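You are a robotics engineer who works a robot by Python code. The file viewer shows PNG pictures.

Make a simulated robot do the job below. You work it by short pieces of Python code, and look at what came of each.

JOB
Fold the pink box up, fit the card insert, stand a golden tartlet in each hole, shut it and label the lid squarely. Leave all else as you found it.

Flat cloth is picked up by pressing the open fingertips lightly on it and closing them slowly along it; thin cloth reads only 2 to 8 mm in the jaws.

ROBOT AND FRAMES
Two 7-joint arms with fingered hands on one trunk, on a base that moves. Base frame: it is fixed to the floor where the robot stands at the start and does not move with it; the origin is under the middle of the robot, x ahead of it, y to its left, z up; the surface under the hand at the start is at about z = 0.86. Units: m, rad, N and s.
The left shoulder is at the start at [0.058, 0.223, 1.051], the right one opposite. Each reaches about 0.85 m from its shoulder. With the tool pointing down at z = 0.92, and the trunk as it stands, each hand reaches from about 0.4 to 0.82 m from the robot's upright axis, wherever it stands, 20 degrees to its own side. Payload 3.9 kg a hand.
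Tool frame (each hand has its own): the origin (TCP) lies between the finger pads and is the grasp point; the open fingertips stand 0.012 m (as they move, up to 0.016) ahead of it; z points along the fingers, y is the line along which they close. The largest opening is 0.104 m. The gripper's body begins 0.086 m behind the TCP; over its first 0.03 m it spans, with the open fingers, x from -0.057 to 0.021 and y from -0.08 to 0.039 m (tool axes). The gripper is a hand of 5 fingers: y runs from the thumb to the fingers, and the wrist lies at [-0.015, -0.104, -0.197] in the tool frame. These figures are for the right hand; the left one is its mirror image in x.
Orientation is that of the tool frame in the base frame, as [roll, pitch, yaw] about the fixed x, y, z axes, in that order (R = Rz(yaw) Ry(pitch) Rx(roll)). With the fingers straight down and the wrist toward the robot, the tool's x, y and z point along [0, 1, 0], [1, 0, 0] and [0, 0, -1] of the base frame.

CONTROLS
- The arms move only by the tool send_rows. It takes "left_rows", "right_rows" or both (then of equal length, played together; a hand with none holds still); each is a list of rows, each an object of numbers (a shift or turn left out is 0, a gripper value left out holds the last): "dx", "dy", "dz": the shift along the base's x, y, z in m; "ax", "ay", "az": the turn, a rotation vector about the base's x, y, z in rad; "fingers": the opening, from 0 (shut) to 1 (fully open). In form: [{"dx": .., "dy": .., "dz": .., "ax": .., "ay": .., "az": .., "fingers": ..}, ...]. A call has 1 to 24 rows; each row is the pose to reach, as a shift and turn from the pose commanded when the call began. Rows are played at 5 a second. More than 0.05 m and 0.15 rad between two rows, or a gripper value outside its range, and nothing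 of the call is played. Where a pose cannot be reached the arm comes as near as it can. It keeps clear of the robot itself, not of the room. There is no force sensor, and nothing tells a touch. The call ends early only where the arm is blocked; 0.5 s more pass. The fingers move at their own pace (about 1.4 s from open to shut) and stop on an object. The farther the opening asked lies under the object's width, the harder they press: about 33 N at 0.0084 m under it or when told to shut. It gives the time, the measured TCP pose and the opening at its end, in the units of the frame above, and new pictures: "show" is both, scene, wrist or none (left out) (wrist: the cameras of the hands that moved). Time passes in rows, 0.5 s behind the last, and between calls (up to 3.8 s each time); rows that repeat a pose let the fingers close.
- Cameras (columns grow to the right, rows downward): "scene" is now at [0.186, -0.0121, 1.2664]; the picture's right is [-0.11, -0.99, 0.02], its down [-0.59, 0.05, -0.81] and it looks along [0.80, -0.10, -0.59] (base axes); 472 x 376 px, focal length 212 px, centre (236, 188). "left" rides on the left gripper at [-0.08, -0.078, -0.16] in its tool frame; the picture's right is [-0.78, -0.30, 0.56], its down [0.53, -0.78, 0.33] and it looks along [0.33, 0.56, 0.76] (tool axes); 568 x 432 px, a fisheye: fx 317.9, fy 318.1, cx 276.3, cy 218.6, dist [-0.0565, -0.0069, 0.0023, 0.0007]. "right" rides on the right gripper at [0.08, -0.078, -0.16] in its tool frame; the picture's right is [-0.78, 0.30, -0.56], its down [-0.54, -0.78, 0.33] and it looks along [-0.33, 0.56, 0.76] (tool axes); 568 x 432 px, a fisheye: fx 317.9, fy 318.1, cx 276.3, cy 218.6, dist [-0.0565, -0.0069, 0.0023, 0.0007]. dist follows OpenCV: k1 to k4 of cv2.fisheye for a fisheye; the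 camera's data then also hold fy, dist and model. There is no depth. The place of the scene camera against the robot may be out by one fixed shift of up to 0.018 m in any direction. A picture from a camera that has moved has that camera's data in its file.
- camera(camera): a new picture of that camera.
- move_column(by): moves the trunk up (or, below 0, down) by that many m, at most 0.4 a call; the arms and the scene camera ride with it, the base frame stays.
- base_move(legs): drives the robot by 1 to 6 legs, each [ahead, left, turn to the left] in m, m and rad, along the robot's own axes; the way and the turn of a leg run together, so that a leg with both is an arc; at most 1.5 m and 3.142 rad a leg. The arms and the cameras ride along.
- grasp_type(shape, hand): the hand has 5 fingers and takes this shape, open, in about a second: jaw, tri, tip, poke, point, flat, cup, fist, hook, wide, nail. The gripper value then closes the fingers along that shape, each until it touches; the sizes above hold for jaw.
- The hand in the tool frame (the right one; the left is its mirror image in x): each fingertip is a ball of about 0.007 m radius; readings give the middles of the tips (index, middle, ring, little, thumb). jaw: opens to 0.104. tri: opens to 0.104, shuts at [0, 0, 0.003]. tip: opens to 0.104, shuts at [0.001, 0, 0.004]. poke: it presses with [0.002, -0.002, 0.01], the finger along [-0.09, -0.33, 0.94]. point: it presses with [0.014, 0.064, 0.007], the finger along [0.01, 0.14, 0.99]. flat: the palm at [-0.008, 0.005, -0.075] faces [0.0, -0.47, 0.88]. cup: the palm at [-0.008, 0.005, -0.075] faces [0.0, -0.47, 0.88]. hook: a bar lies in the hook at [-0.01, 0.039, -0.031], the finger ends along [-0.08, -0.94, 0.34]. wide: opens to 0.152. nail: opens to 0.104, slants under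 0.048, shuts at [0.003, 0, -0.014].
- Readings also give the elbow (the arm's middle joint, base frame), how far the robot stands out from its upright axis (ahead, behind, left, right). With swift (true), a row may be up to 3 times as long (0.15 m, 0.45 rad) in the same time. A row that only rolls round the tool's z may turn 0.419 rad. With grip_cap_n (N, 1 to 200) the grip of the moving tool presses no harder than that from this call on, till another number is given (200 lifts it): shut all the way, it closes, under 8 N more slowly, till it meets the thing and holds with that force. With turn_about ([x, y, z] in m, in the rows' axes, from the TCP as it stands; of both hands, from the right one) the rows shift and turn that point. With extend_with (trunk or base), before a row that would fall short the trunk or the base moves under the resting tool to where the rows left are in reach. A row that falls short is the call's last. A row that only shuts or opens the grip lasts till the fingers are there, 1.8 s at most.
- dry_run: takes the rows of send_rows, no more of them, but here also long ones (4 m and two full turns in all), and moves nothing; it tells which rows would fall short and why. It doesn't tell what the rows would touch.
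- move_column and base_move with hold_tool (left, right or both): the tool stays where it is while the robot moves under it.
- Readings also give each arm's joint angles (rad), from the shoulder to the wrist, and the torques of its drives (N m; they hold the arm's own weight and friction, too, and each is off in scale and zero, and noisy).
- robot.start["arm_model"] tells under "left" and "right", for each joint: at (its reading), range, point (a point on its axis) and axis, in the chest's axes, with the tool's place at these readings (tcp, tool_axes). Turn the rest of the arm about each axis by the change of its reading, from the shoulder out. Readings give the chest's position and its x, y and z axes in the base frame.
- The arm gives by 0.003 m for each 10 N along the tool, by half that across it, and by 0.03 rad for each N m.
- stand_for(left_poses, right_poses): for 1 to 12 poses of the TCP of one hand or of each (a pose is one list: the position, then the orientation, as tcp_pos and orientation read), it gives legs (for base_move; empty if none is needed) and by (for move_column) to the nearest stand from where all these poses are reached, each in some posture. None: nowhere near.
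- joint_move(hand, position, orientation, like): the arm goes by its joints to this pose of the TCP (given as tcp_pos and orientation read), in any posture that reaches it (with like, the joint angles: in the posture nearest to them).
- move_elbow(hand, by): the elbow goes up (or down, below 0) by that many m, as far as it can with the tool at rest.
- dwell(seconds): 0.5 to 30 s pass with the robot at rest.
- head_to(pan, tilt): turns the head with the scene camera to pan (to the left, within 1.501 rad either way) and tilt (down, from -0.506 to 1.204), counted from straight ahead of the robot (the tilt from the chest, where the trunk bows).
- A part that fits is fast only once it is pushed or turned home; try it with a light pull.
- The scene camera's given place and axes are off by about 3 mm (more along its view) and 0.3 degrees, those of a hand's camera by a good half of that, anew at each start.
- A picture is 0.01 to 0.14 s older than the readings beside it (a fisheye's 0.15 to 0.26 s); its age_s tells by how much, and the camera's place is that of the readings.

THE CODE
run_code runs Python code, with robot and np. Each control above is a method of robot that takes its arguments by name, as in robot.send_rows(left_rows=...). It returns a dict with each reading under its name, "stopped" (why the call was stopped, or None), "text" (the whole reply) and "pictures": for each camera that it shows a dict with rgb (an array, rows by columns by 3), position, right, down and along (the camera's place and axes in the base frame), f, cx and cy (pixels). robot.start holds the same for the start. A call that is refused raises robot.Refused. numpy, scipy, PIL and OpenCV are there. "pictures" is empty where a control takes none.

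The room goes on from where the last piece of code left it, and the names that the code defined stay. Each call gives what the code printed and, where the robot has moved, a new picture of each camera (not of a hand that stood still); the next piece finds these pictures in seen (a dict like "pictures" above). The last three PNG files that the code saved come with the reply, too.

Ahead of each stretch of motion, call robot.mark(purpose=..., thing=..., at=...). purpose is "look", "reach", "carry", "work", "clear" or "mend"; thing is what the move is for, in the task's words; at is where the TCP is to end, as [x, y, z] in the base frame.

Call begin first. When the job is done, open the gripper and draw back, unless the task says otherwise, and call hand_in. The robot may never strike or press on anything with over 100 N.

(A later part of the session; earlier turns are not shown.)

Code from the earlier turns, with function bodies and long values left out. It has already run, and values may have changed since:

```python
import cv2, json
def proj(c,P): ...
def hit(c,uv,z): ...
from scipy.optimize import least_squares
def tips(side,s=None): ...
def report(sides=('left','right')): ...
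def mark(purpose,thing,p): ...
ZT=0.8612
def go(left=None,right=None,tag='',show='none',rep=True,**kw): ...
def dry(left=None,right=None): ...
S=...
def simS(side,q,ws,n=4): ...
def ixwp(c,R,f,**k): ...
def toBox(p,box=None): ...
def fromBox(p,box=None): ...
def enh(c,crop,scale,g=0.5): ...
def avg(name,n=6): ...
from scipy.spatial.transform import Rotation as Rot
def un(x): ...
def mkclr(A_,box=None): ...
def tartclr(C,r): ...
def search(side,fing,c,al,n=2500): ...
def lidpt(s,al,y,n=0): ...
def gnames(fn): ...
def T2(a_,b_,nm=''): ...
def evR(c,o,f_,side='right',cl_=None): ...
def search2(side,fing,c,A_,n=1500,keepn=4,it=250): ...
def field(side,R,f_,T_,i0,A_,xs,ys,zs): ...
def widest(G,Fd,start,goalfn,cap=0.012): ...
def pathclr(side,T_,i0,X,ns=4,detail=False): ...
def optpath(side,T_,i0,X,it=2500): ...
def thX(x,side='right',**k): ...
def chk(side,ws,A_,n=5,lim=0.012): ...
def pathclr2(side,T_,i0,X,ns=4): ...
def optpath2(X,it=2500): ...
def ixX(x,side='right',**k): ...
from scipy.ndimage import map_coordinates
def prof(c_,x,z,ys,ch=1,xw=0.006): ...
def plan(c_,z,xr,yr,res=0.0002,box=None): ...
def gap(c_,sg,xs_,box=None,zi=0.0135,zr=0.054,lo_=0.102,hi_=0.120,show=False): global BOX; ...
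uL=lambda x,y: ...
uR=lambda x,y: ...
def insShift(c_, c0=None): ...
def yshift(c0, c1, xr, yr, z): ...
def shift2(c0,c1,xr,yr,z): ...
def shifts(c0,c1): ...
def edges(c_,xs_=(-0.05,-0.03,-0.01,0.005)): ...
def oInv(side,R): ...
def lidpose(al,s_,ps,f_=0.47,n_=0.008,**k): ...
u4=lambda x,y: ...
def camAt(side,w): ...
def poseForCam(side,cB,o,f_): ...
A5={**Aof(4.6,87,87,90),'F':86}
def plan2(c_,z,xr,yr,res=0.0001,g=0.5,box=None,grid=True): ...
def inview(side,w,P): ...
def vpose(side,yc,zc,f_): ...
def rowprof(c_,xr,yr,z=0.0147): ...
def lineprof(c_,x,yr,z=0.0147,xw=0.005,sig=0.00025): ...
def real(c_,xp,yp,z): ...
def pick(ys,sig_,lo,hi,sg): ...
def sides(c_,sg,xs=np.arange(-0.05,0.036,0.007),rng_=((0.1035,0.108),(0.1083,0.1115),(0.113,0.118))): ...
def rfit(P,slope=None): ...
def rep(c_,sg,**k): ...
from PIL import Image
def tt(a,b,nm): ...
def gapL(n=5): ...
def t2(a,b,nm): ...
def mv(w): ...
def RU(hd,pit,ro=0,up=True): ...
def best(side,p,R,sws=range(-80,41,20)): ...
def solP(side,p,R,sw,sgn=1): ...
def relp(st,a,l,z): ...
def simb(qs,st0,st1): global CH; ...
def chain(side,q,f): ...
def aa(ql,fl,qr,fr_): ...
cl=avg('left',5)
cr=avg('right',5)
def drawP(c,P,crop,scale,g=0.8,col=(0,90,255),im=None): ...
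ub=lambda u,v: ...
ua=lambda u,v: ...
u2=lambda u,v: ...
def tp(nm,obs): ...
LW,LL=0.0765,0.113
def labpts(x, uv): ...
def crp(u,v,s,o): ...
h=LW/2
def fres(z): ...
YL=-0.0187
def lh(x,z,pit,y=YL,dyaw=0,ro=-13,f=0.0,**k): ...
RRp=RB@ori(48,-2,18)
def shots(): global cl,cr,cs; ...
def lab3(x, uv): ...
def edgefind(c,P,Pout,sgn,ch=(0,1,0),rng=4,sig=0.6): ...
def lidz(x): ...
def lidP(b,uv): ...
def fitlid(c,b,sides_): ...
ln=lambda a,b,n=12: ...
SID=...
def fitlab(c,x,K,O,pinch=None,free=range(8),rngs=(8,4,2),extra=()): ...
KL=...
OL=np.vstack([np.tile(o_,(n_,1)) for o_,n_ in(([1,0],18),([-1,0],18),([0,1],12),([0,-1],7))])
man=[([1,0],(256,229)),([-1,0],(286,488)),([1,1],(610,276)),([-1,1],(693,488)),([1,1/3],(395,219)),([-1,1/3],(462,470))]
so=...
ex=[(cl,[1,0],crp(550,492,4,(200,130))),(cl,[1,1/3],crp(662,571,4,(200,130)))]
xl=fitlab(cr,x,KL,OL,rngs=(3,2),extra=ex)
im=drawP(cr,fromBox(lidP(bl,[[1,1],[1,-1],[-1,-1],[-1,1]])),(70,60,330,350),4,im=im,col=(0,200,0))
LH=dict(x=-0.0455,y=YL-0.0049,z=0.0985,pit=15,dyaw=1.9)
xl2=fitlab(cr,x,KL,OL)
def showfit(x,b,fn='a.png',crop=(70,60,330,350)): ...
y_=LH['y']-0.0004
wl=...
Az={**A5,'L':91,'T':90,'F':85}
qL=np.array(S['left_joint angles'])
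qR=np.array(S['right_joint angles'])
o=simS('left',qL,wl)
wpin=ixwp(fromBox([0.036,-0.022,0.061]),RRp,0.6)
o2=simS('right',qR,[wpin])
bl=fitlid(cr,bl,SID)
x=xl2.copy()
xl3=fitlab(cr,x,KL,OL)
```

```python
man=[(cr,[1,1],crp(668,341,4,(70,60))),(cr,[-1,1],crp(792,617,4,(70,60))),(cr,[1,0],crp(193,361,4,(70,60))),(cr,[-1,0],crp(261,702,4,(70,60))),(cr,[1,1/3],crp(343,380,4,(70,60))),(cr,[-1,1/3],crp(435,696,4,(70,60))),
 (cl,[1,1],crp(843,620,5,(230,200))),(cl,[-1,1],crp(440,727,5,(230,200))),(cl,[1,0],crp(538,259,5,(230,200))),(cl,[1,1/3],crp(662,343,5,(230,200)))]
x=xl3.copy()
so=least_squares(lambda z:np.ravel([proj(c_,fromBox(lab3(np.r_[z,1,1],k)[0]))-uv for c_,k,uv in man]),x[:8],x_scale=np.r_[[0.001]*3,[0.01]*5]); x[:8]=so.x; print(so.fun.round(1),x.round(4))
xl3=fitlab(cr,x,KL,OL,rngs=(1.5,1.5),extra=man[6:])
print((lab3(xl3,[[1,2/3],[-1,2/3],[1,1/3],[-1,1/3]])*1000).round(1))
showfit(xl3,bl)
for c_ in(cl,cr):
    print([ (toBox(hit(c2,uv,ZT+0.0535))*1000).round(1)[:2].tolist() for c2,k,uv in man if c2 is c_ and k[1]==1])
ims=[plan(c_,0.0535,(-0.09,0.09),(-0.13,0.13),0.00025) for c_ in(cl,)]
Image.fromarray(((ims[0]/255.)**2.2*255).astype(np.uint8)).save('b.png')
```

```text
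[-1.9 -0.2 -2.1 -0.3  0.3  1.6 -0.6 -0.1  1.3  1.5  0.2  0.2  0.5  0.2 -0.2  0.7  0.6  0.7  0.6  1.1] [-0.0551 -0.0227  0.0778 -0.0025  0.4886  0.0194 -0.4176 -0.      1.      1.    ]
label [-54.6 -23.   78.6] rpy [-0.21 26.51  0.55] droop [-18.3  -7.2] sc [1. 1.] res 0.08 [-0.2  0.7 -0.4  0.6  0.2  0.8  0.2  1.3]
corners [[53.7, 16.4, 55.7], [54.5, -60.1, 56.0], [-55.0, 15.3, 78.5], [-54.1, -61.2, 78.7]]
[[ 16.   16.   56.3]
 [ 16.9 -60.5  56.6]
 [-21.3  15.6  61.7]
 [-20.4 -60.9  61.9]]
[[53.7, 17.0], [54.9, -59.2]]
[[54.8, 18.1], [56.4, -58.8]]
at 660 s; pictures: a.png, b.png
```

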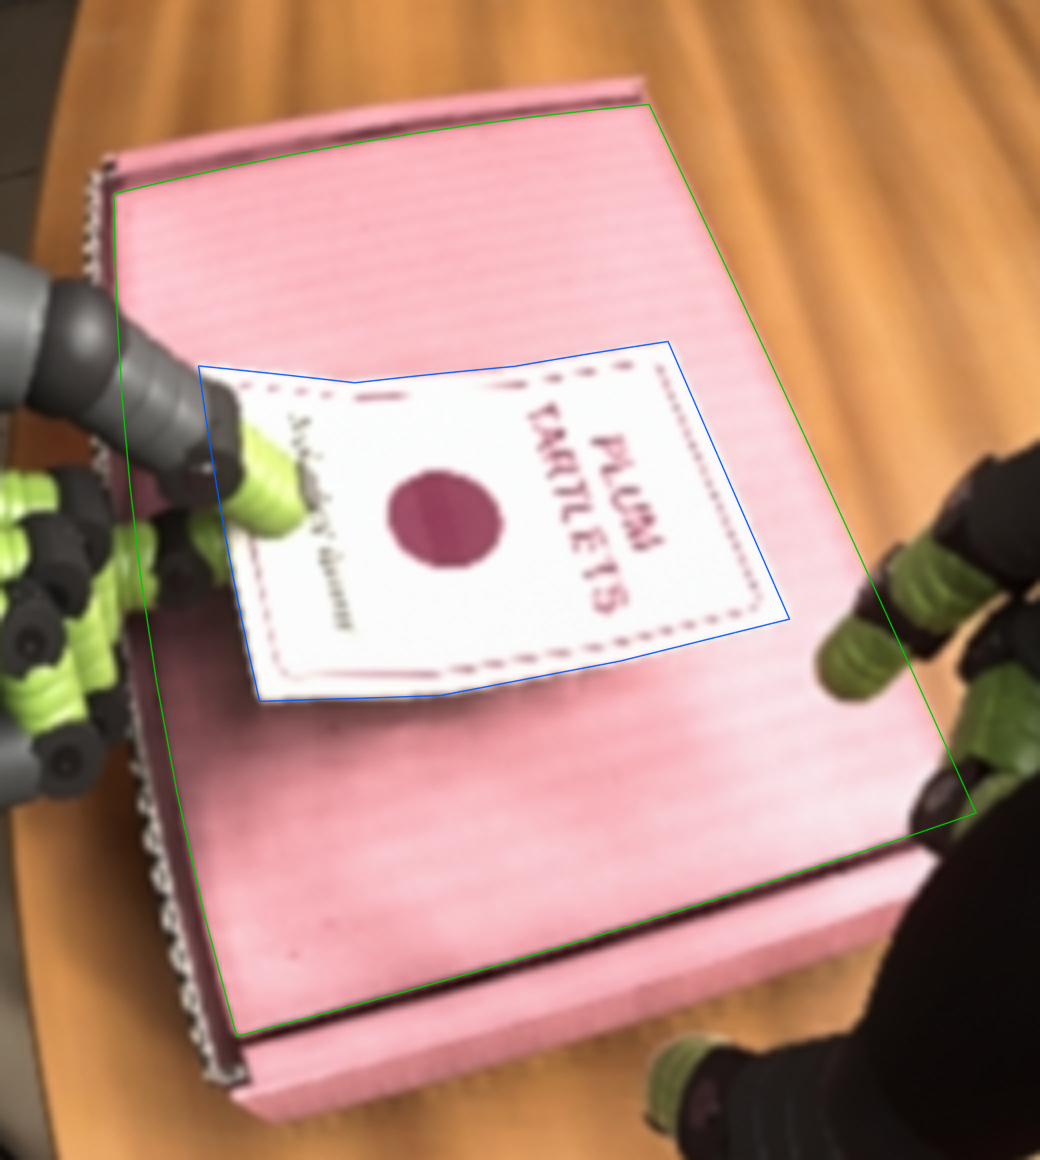

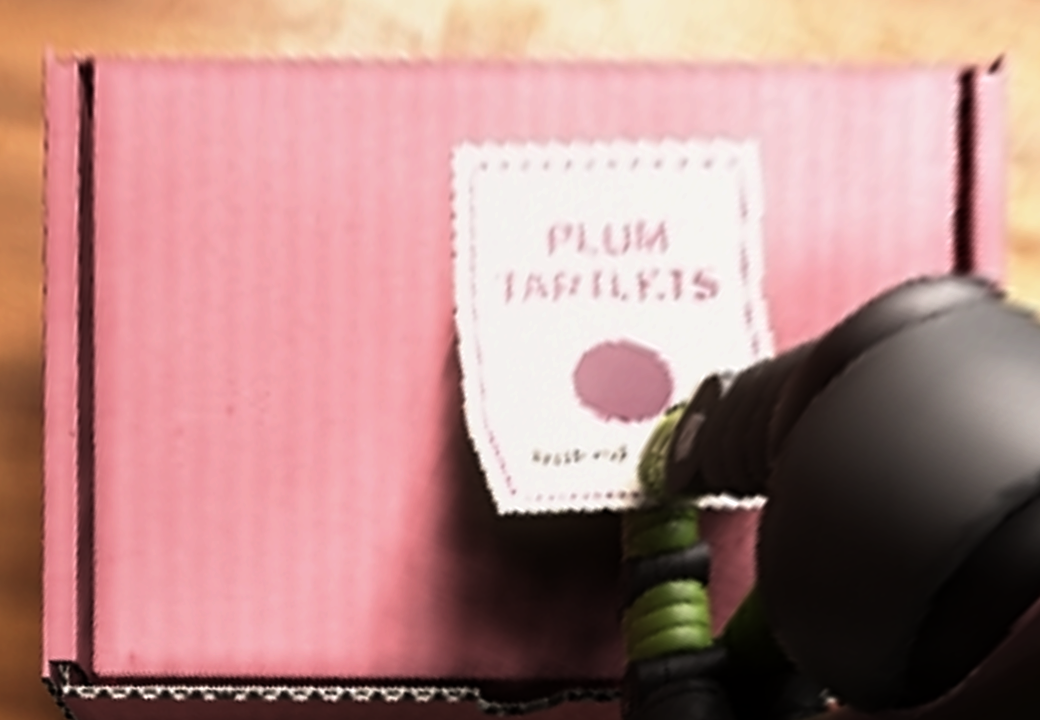

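```python
wl=[lh(-0.0495,0.0765,32,y=y_,dyaw=1.1,n=4)]
wr=[ixwp(fromBox([0.037,-0.035,0.082]),RRp,0.6,n=3),ixwp(fromBox([0.035,-0.021,0.069]),RRp,0.6,n=2)]
print(dry(right=wr))
mark('reach','label',wr[-1]['p'])
go(left=wl,right=wr,tag='prePin')
shots()
SID2=[(ln([1,-0.9],[1,0.9]),[1,0]),(ln([-1,-0.9],[-1,-0.3],6),[-1,0]),(ln([-0.95,-1],[-0.65,-1],5),[0,-1]),(ln([0.6,-1],[0.95,-1],5),[0,-1]),(ln([0.1,1],[0.9,1]),[0,1])]
bl=fitlid(cr,bl,SID2)
KL2=np.vstack([ln([1,0.03],[1,0.97],18),ln([-1,0.03],[-1,0.65],12),ln([0.3,1],[0.9,1],6),ln([-0.9,0],[-0.45,0],5)])
OL2=np.vstack([np.tile(o_,(n_,1)) for o_,n_ in(([1,0],18),([-1,0],12),([0,1],6),([0,-1],5))])
xl4=fitlab(cr,xl3,KL2,OL2,rngs=(3,2),free=(0,1,5))
showfit(xl4,bl,crop=(60,80,360,380))
im=plan(cl,0.0535,(-0.09,0.09),(-0.13,0.13),0.00025); Image.fromarray(((im/255.)**2.2*255).astype(np.uint8)).save('b.png')
print([toBox(t).round(4) for t in tips('right')[[0,4]]])
```

```text
right every row is in reach
True
prePin rows 5 t 661.2
left tcp [0.0785 0.198  0.9372] meas-cmd mm [-0.3  1.4 -0.5] rot deg [ 0.4 -0.   0.1] w 0.0041 q [1.059, 0.264, -1.239, 1.36, -2.25, 1.262, 0.904] elbow [-0.28  0.37  1.13]
   tips [[0.0773, 0.1997, 0.9321], [0.032, 0.1877, 0.9715], [0.0297, 0.1711, 0.98], [0.0284, 0.1596, 0.9859], [0.0829, 0.2006, 0.941]]
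right tcp [0.1419 0.1745 0.9314] meas-cmd mm [ 0.6 -1.1 -3.9] rot deg [0.2 0.4 0.1] w 0.0616 q [1.157, 0.178, -1.091, 0.691, 1.443, -0.946, -0.206] elbow [-0.09 -0.15  1.15]
   tips [[0.1635, 0.2061, 0.9269], [0.1587, 0.1577, 0.974], [0.1716, 0.1458, 0.9755], [0.1818, 0.1375, 0.9785], [0.1178, 0.1434, 0.9302]]
lid c [-2.9 -5.1] yaw -0.26 half [ 74.5 110.5] res 0.18
label [-56.5 -21.   78.6] rpy [-0.21 26.51  0.64] droop [-18.3  -7.2] sc [1. 1.] res 0.31 []
corners [[51.6, 18.6, 55.7], [52.6, -57.9, 56.0], [-57.0, 17.2, 78.5], [-56.0, -59.2, 78.7]]
[array([ 0.0357, -0.0214,  0.0657]), array([-0.0149, -0.0803,  0.069 ])]
at 661 s; pictures: scene, right, a.png, b.png
```

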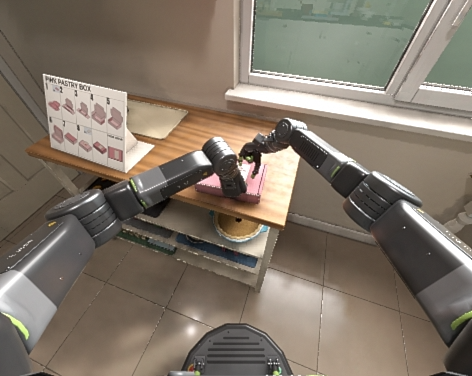

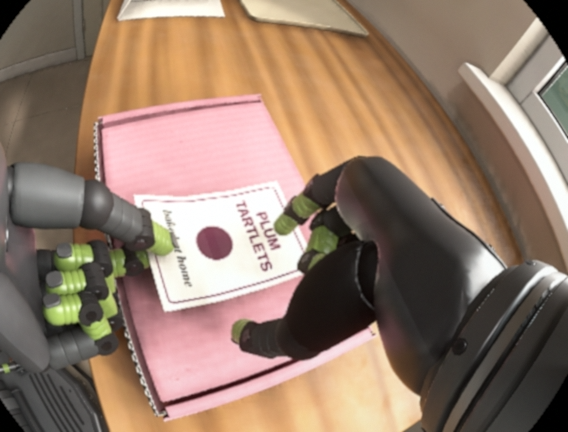

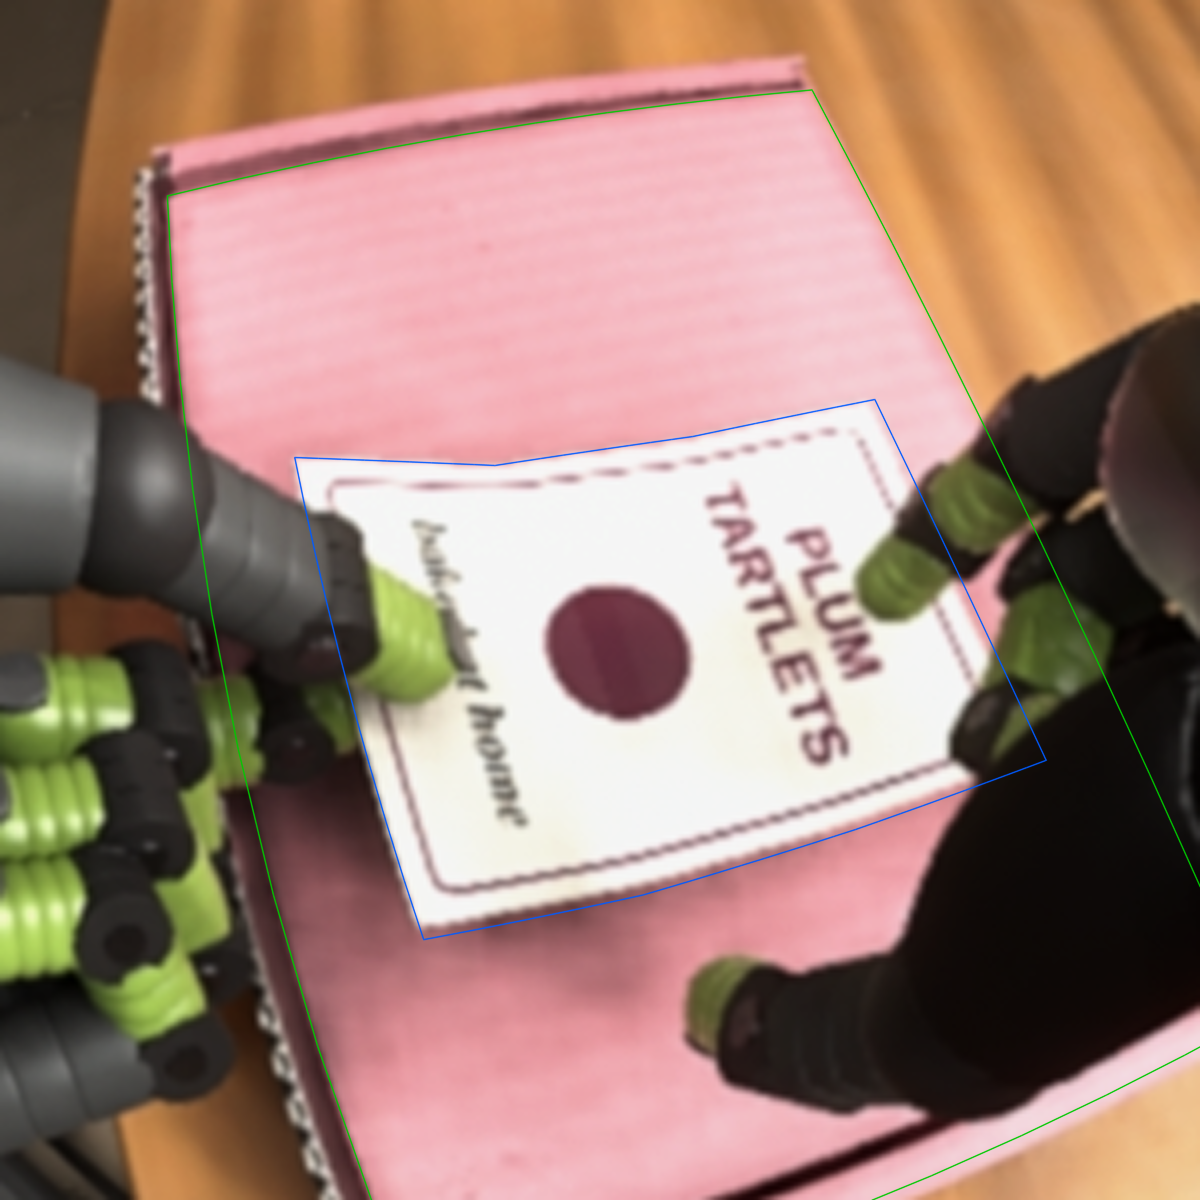

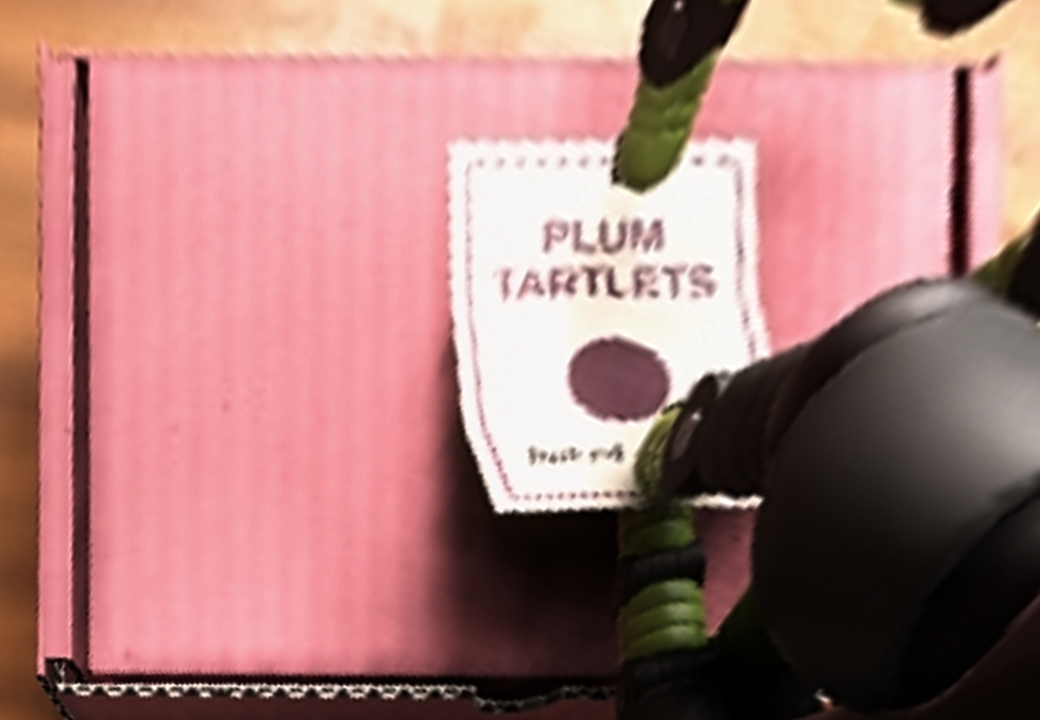

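```python
wr=[ixwp(fromBox([0.035,-0.021,0.0575]),RRp,0.6,n=4)]
mark('work','label',wr[-1]['p'])
go(right=wr,tag='pinLabel')
print([toBox(t).round(4) for t in tips('right')[[0,4]]])
cl=avg('left',5); im=plan(cl,0.0535,(-0.09,0.09),(-0.13,0.13),0.00025); Image.fromarray(((im/255.)**2.2*255).astype(np.uint8)).save('b.png')
wl=[lh(-0.0495,0.079,32,y=y_,dyaw=1.1,f=0.1,n=1),lh(-0.0495,0.080,32,y=y_,dyaw=1.1,f=0.12,n=2),lh(-0.075,0.083,32,y=y_,dyaw=1.1,f=0.14,n=3),lh(-0.11,0.10,30,y=y_+0.02,dyaw=1.1,f=0.14,n=2)]
print(chk('left',wl,Az))
```

```text
pinLabel rows 4 t 662.4
right tcp [0.1436 0.1761 0.9274] meas-cmd mm [2.3 0.5 3.6] rot deg [ 0.9 -0.4 -0. ] w 0.0609 q [1.148, 0.169, -1.077, 0.665, 1.45, -0.927, -0.239] elbow [-0.08 -0.14  1.15]
   tips [[0.1648, 0.2055, 0.9237], [0.1597, 0.1587, 0.97], [0.1726, 0.1467, 0.9715], [0.1828, 0.1383, 0.9746], [0.1195, 0.145, 0.9254]]
[array([ 0.037 , -0.0222,  0.0625]), array([-0.0132, -0.0788,  0.0642])]
{'idx-L': (4.4, 0, 1.0), 'idx-T': (5.8, 2, 0.4), 'idx-F': (3.8, 2, 0.6), 'curl-F': (7.9, 0, 0.2)}
at 662 s; pictures: scene, right, b.png
```

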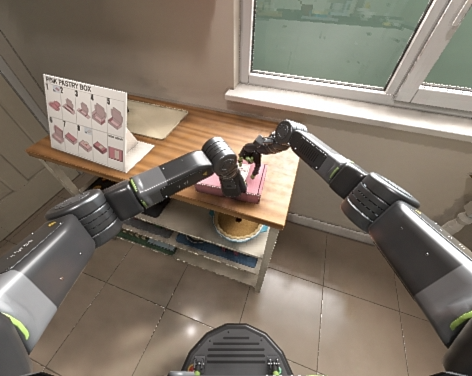

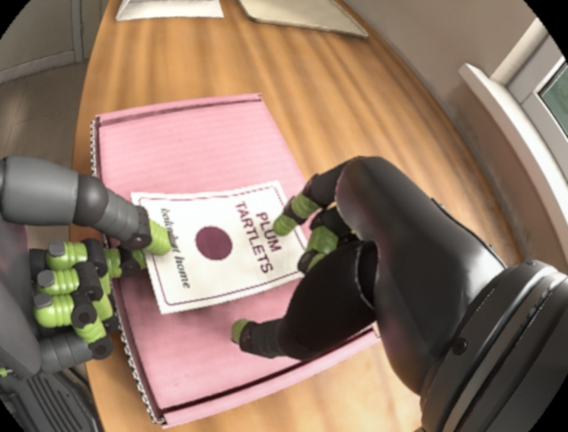

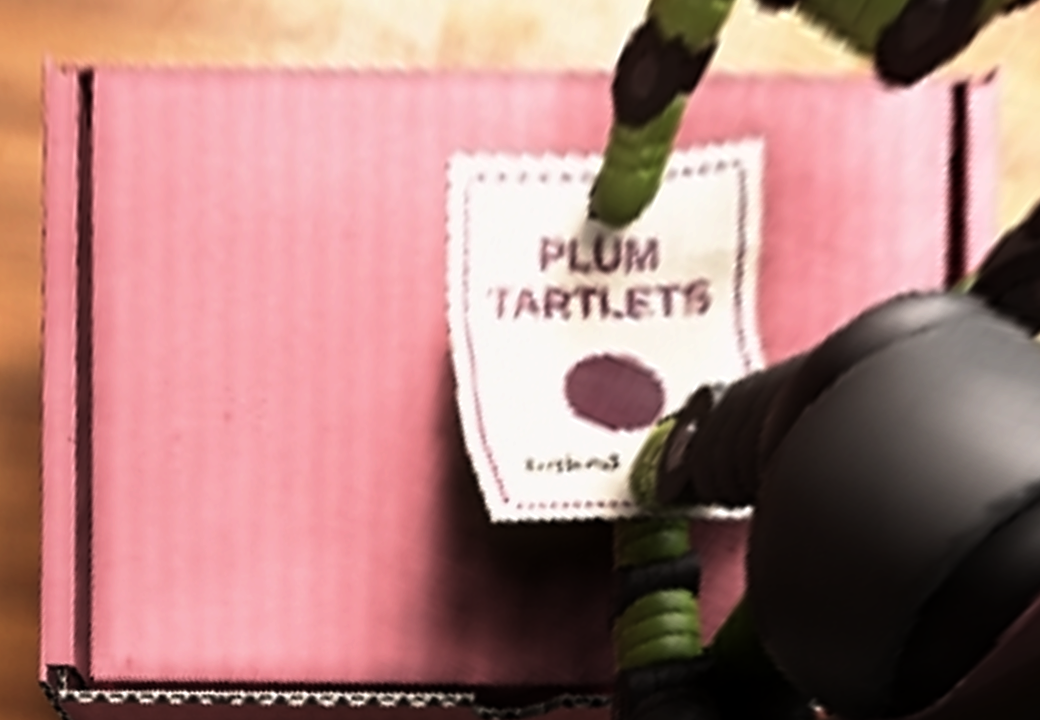

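```python
cl=avg('left',10); cr=avg('right',10)
Image.fromarray(enh(cl,(270,235,420,365),8,2.0)).save('a.png'); Image.fromarray(enh(cr,(120,165,330,330),6,2.0)).save('b.png')
```

```text
at 662 s; pictures: a.png, b.png
```

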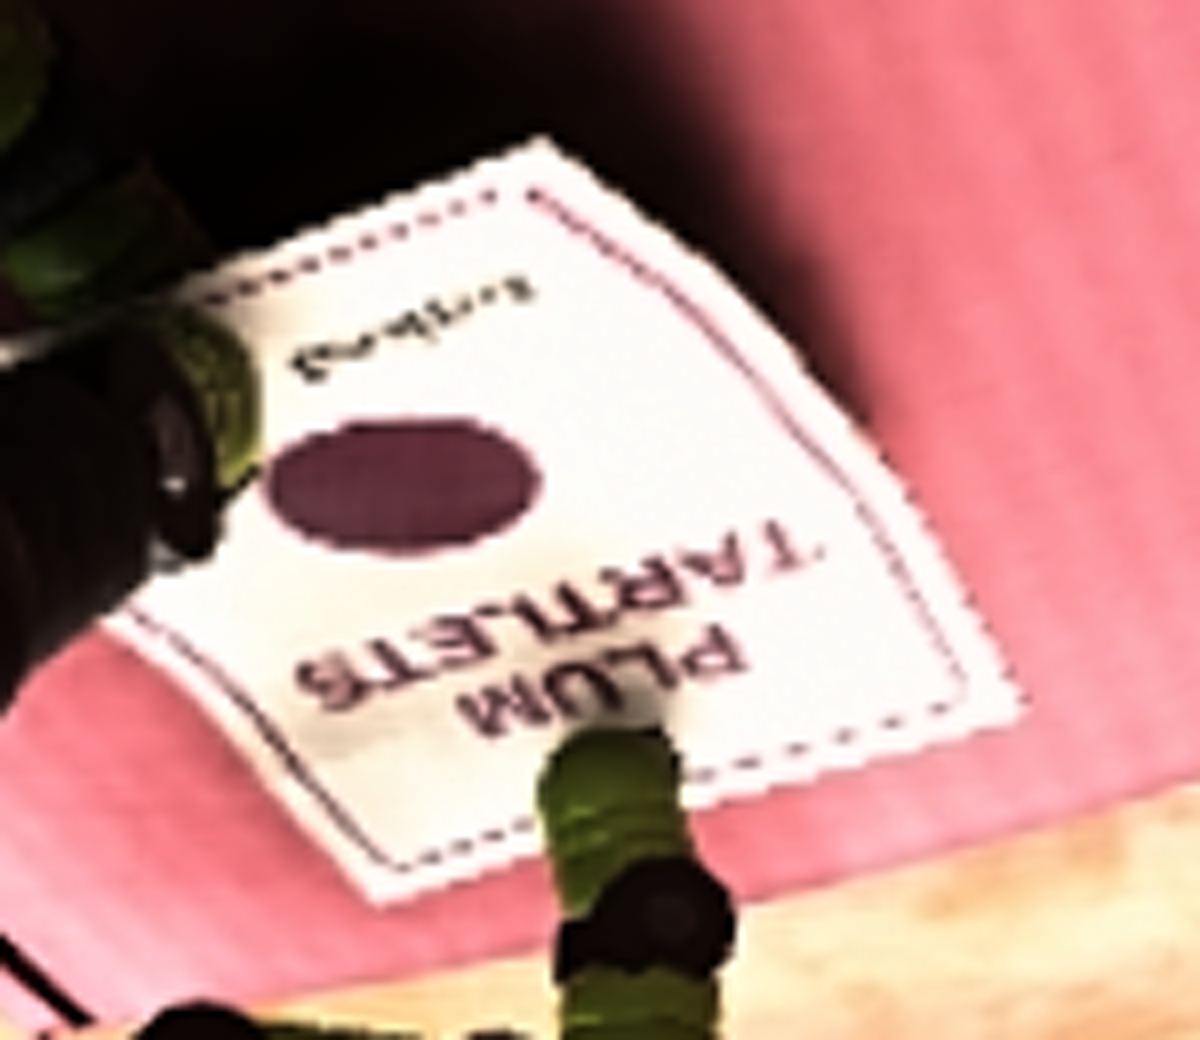

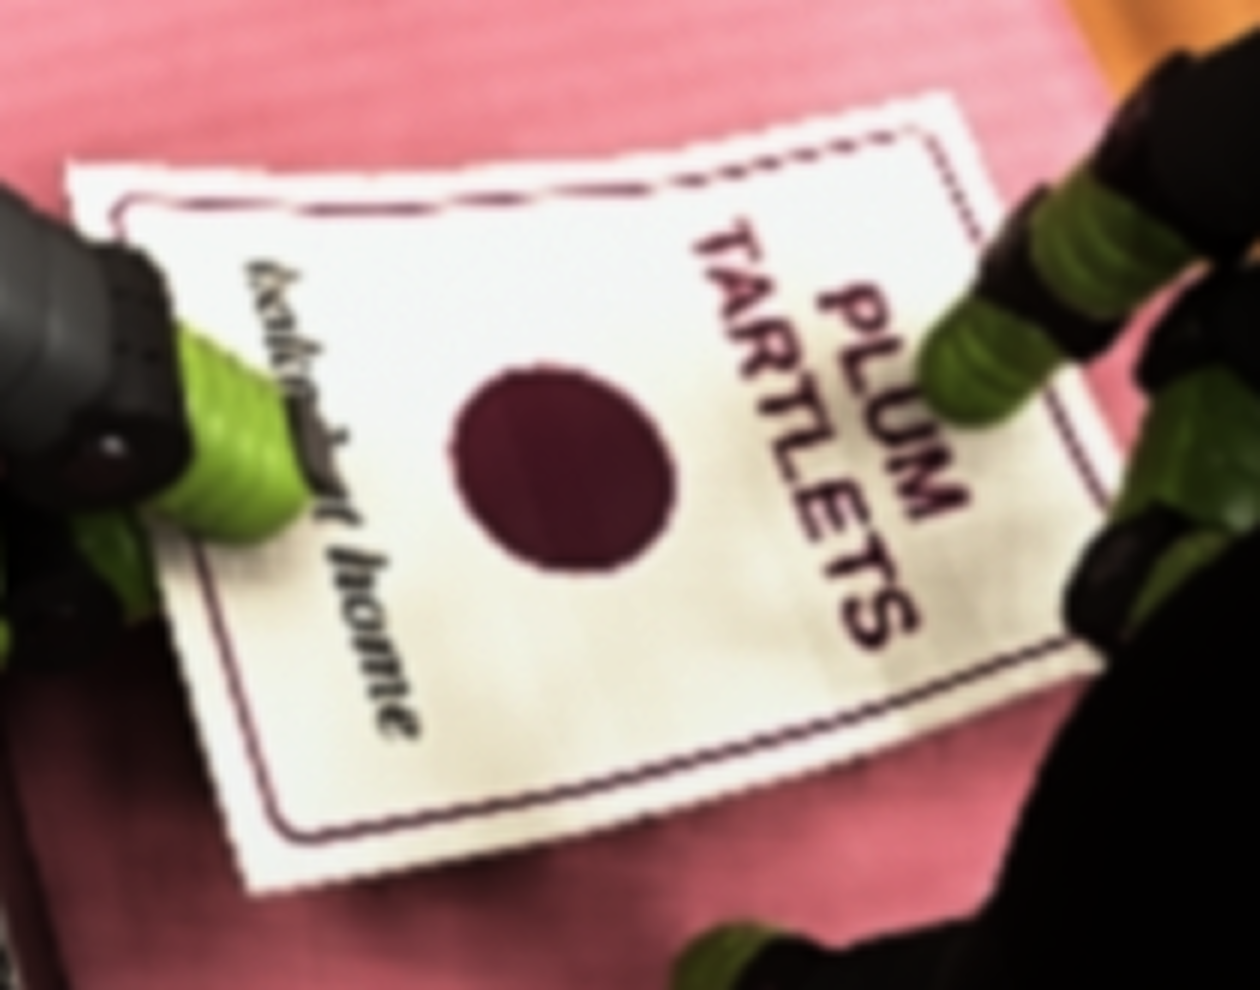

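```python
wl=[lh(-0.0495,0.080,32,y=y_,dyaw=1.1,f=0.12,n=1),lh(-0.0495,0.081,32,y=y_,dyaw=1.1,f=0.12,n=2),lh(-0.075,0.084,32,y=y_,dyaw=1.1,f=0.14,n=3),lh(-0.115,0.10,32,y=y_+0.025,dyaw=1.1,f=0.14,n=2)]
print(dry(left=wl))
mark('clear','label',wl[-1]['p'])
go(left=wl,tag='relLabel',grip_cap_n=200)
cl=avg('left',8); cr=avg('right',8)
im=plan(cl,0.0535,(-0.09,0.09),(-0.13,0.13),0.00025); Image.fromarray(((im/255.)**2.2*255).astype(np.uint8)).save('a.png')
im=plan(cr,0.0535,(-0.09,0.09),(-0.13,0.13),0.00025); Image.fromarray(((im/255.)**2.2*255).astype(np.uint8)).save('b.png')
Image.fromarray(enh(cl,(270,235,450,375),7,2.0)).save('c.png')
```

```text
left every row is in reach
True
relLabel rows 8 t 664.7
left tcp [0.0104 0.2191 0.961 ] meas-cmd mm [-1.1  2.9 -0.2] rot deg [0.4 0.  0.3] w 0.0134 q [1.021, 0.457, -1.22, 1.705, -2.248, 1.361, 1.021] elbow [-0.33  0.42  1.12]
   tips [[0.0088, 0.2177, 0.9523], [-0.0369, 0.2085, 0.9961], [-0.0383, 0.1921, 1.0038], [-0.0396, 0.1806, 1.0097], [0.0177, 0.2234, 0.9697]]
at 665 s; pictures: scene, right, left, a.png, b.png, c.png
```

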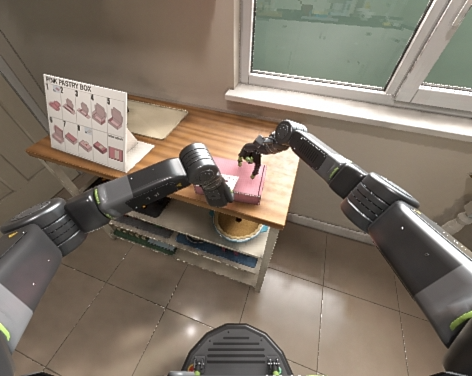

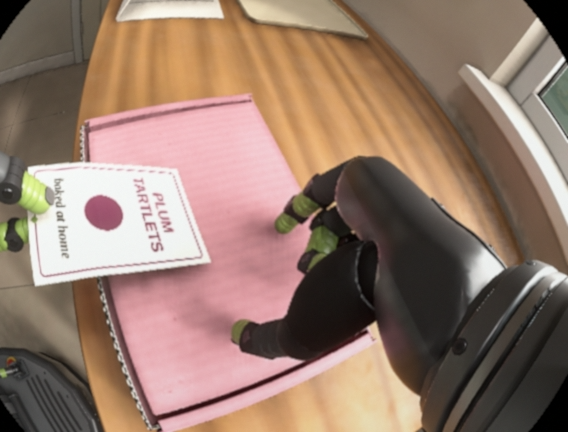

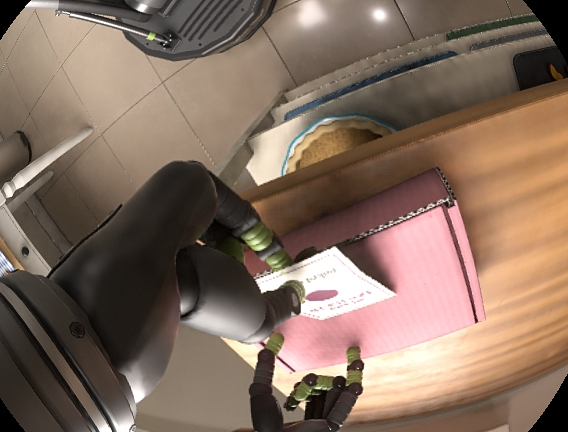

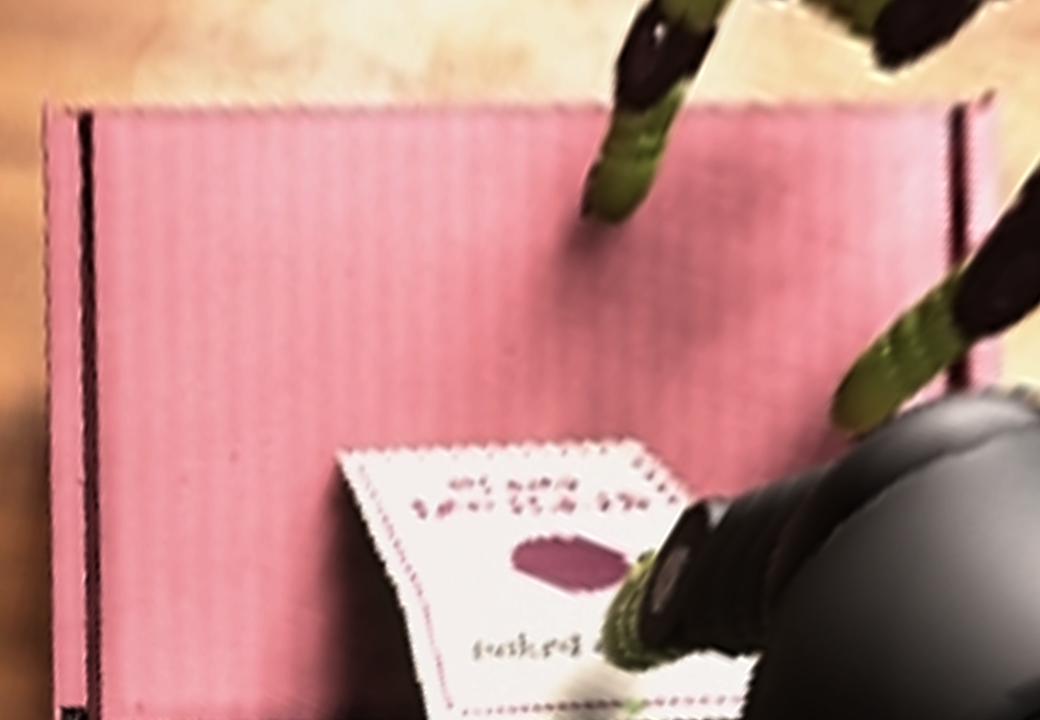

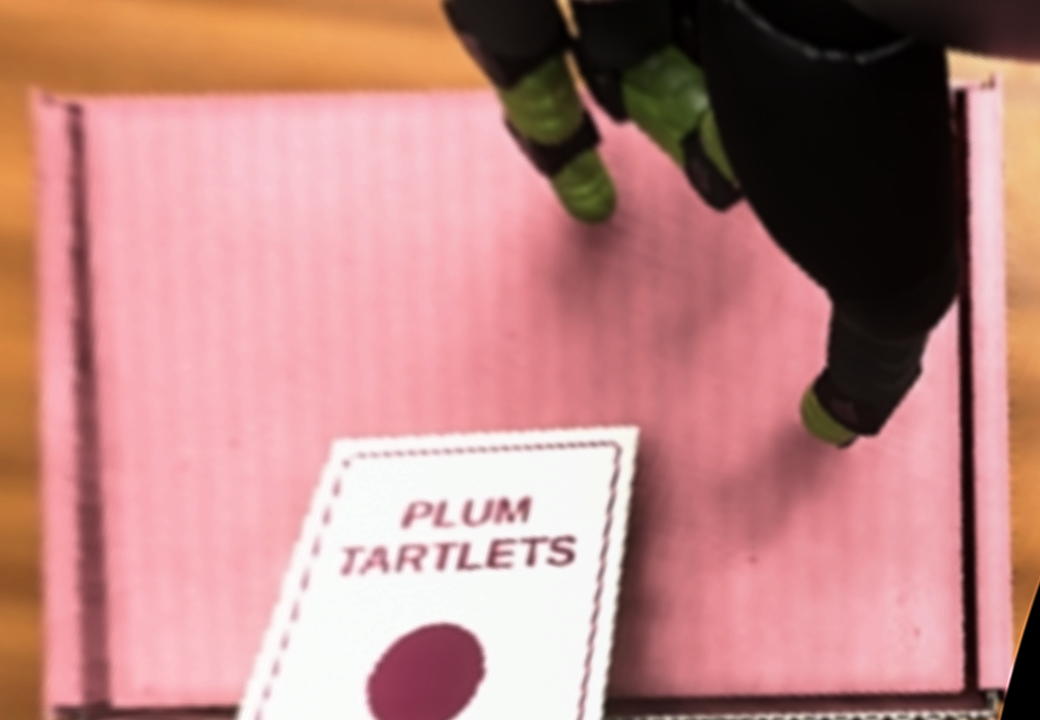

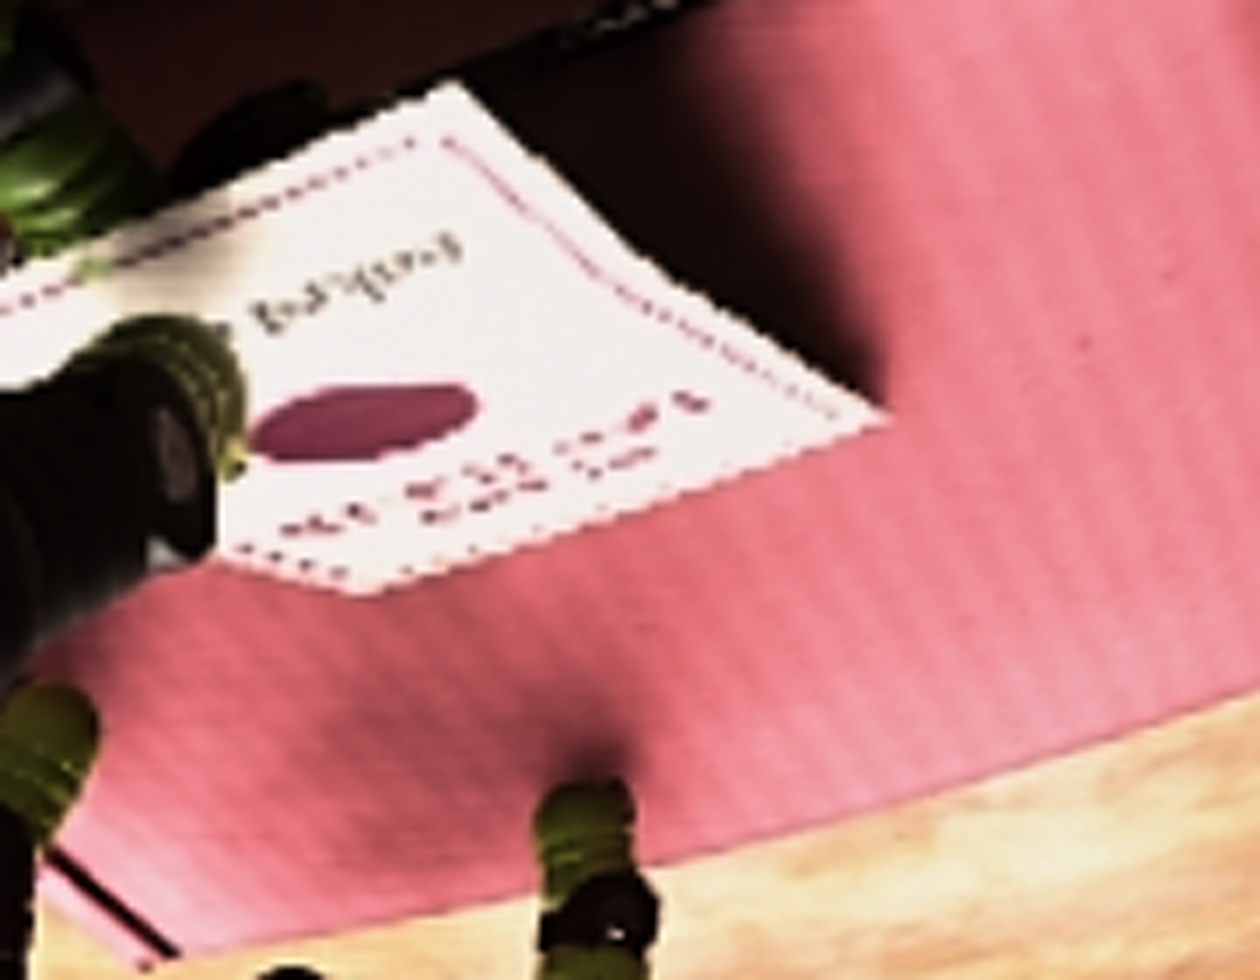

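```python
print(S['left_fingertips'],S['right_fingertips']); report()
Image.fromarray(enh(cr,(0,130,130,300),8,1.0)).save('a.png'); Image.fromarray(enh(cl,(230,215,350,325),10,1.0)).save('b.png')
cs=avg('scene',8); Image.fromarray(enh(cs,(180,135,280,215),11,1.1)).save('c.png')
```

```text
[[-0.0006, 0.0083, 0.0032], [0.0079, -0.0027, -0.0592], [0.0249, -0.0043, -0.0655], [0.0369, -0.0056, -0.0704], [-0.0012, -0.012, 0.0019]] [[0.0001, 0.0402, 0.0042], [-0.0089, -0.005, -0.0477], [-0.025, -0.0069, -0.0546], [-0.0366, -0.0076, -0.0616], [-0.0001, -0.0393, 0.0027]]
left tcp [0.0104 0.2191 0.961 ] meas-cmd mm [-1.1  2.9 -0.2] rot deg [0.4 0.  0.3] w 0.0134 q [1.021, 0.457, -1.22, 1.705, -2.248, 1.361, 1.021] elbow [-0.33  0.42  1.12]
   tips [[0.0088, 0.2177, 0.9523], [-0.0369, 0.2085, 0.9961], [-0.0383, 0.1921, 1.0038], [-0.0396, 0.1806, 1.0097], [0.0177, 0.2234, 0.9697]]
right tcp [0.1444 0.1776 0.9272] meas-cmd mm [3.1 1.9 3.4] rot deg [ 1.  -0.4  0.1] w 0.0655 q [1.148, 0.168, -1.075, 0.663, 1.454, -0.925, -0.244] elbow [-0.08 -0.14  1.15]
   tips [[0.1671, 0.2107, 0.9227], [0.1606, 0.1601, 0.9697], [0.1735, 0.1482, 0.9713], [0.1838, 0.1398, 0.9743], [0.1204, 0.1464, 0.9252]]
at 665 s; pictures: a.png, b.png, c.png
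```

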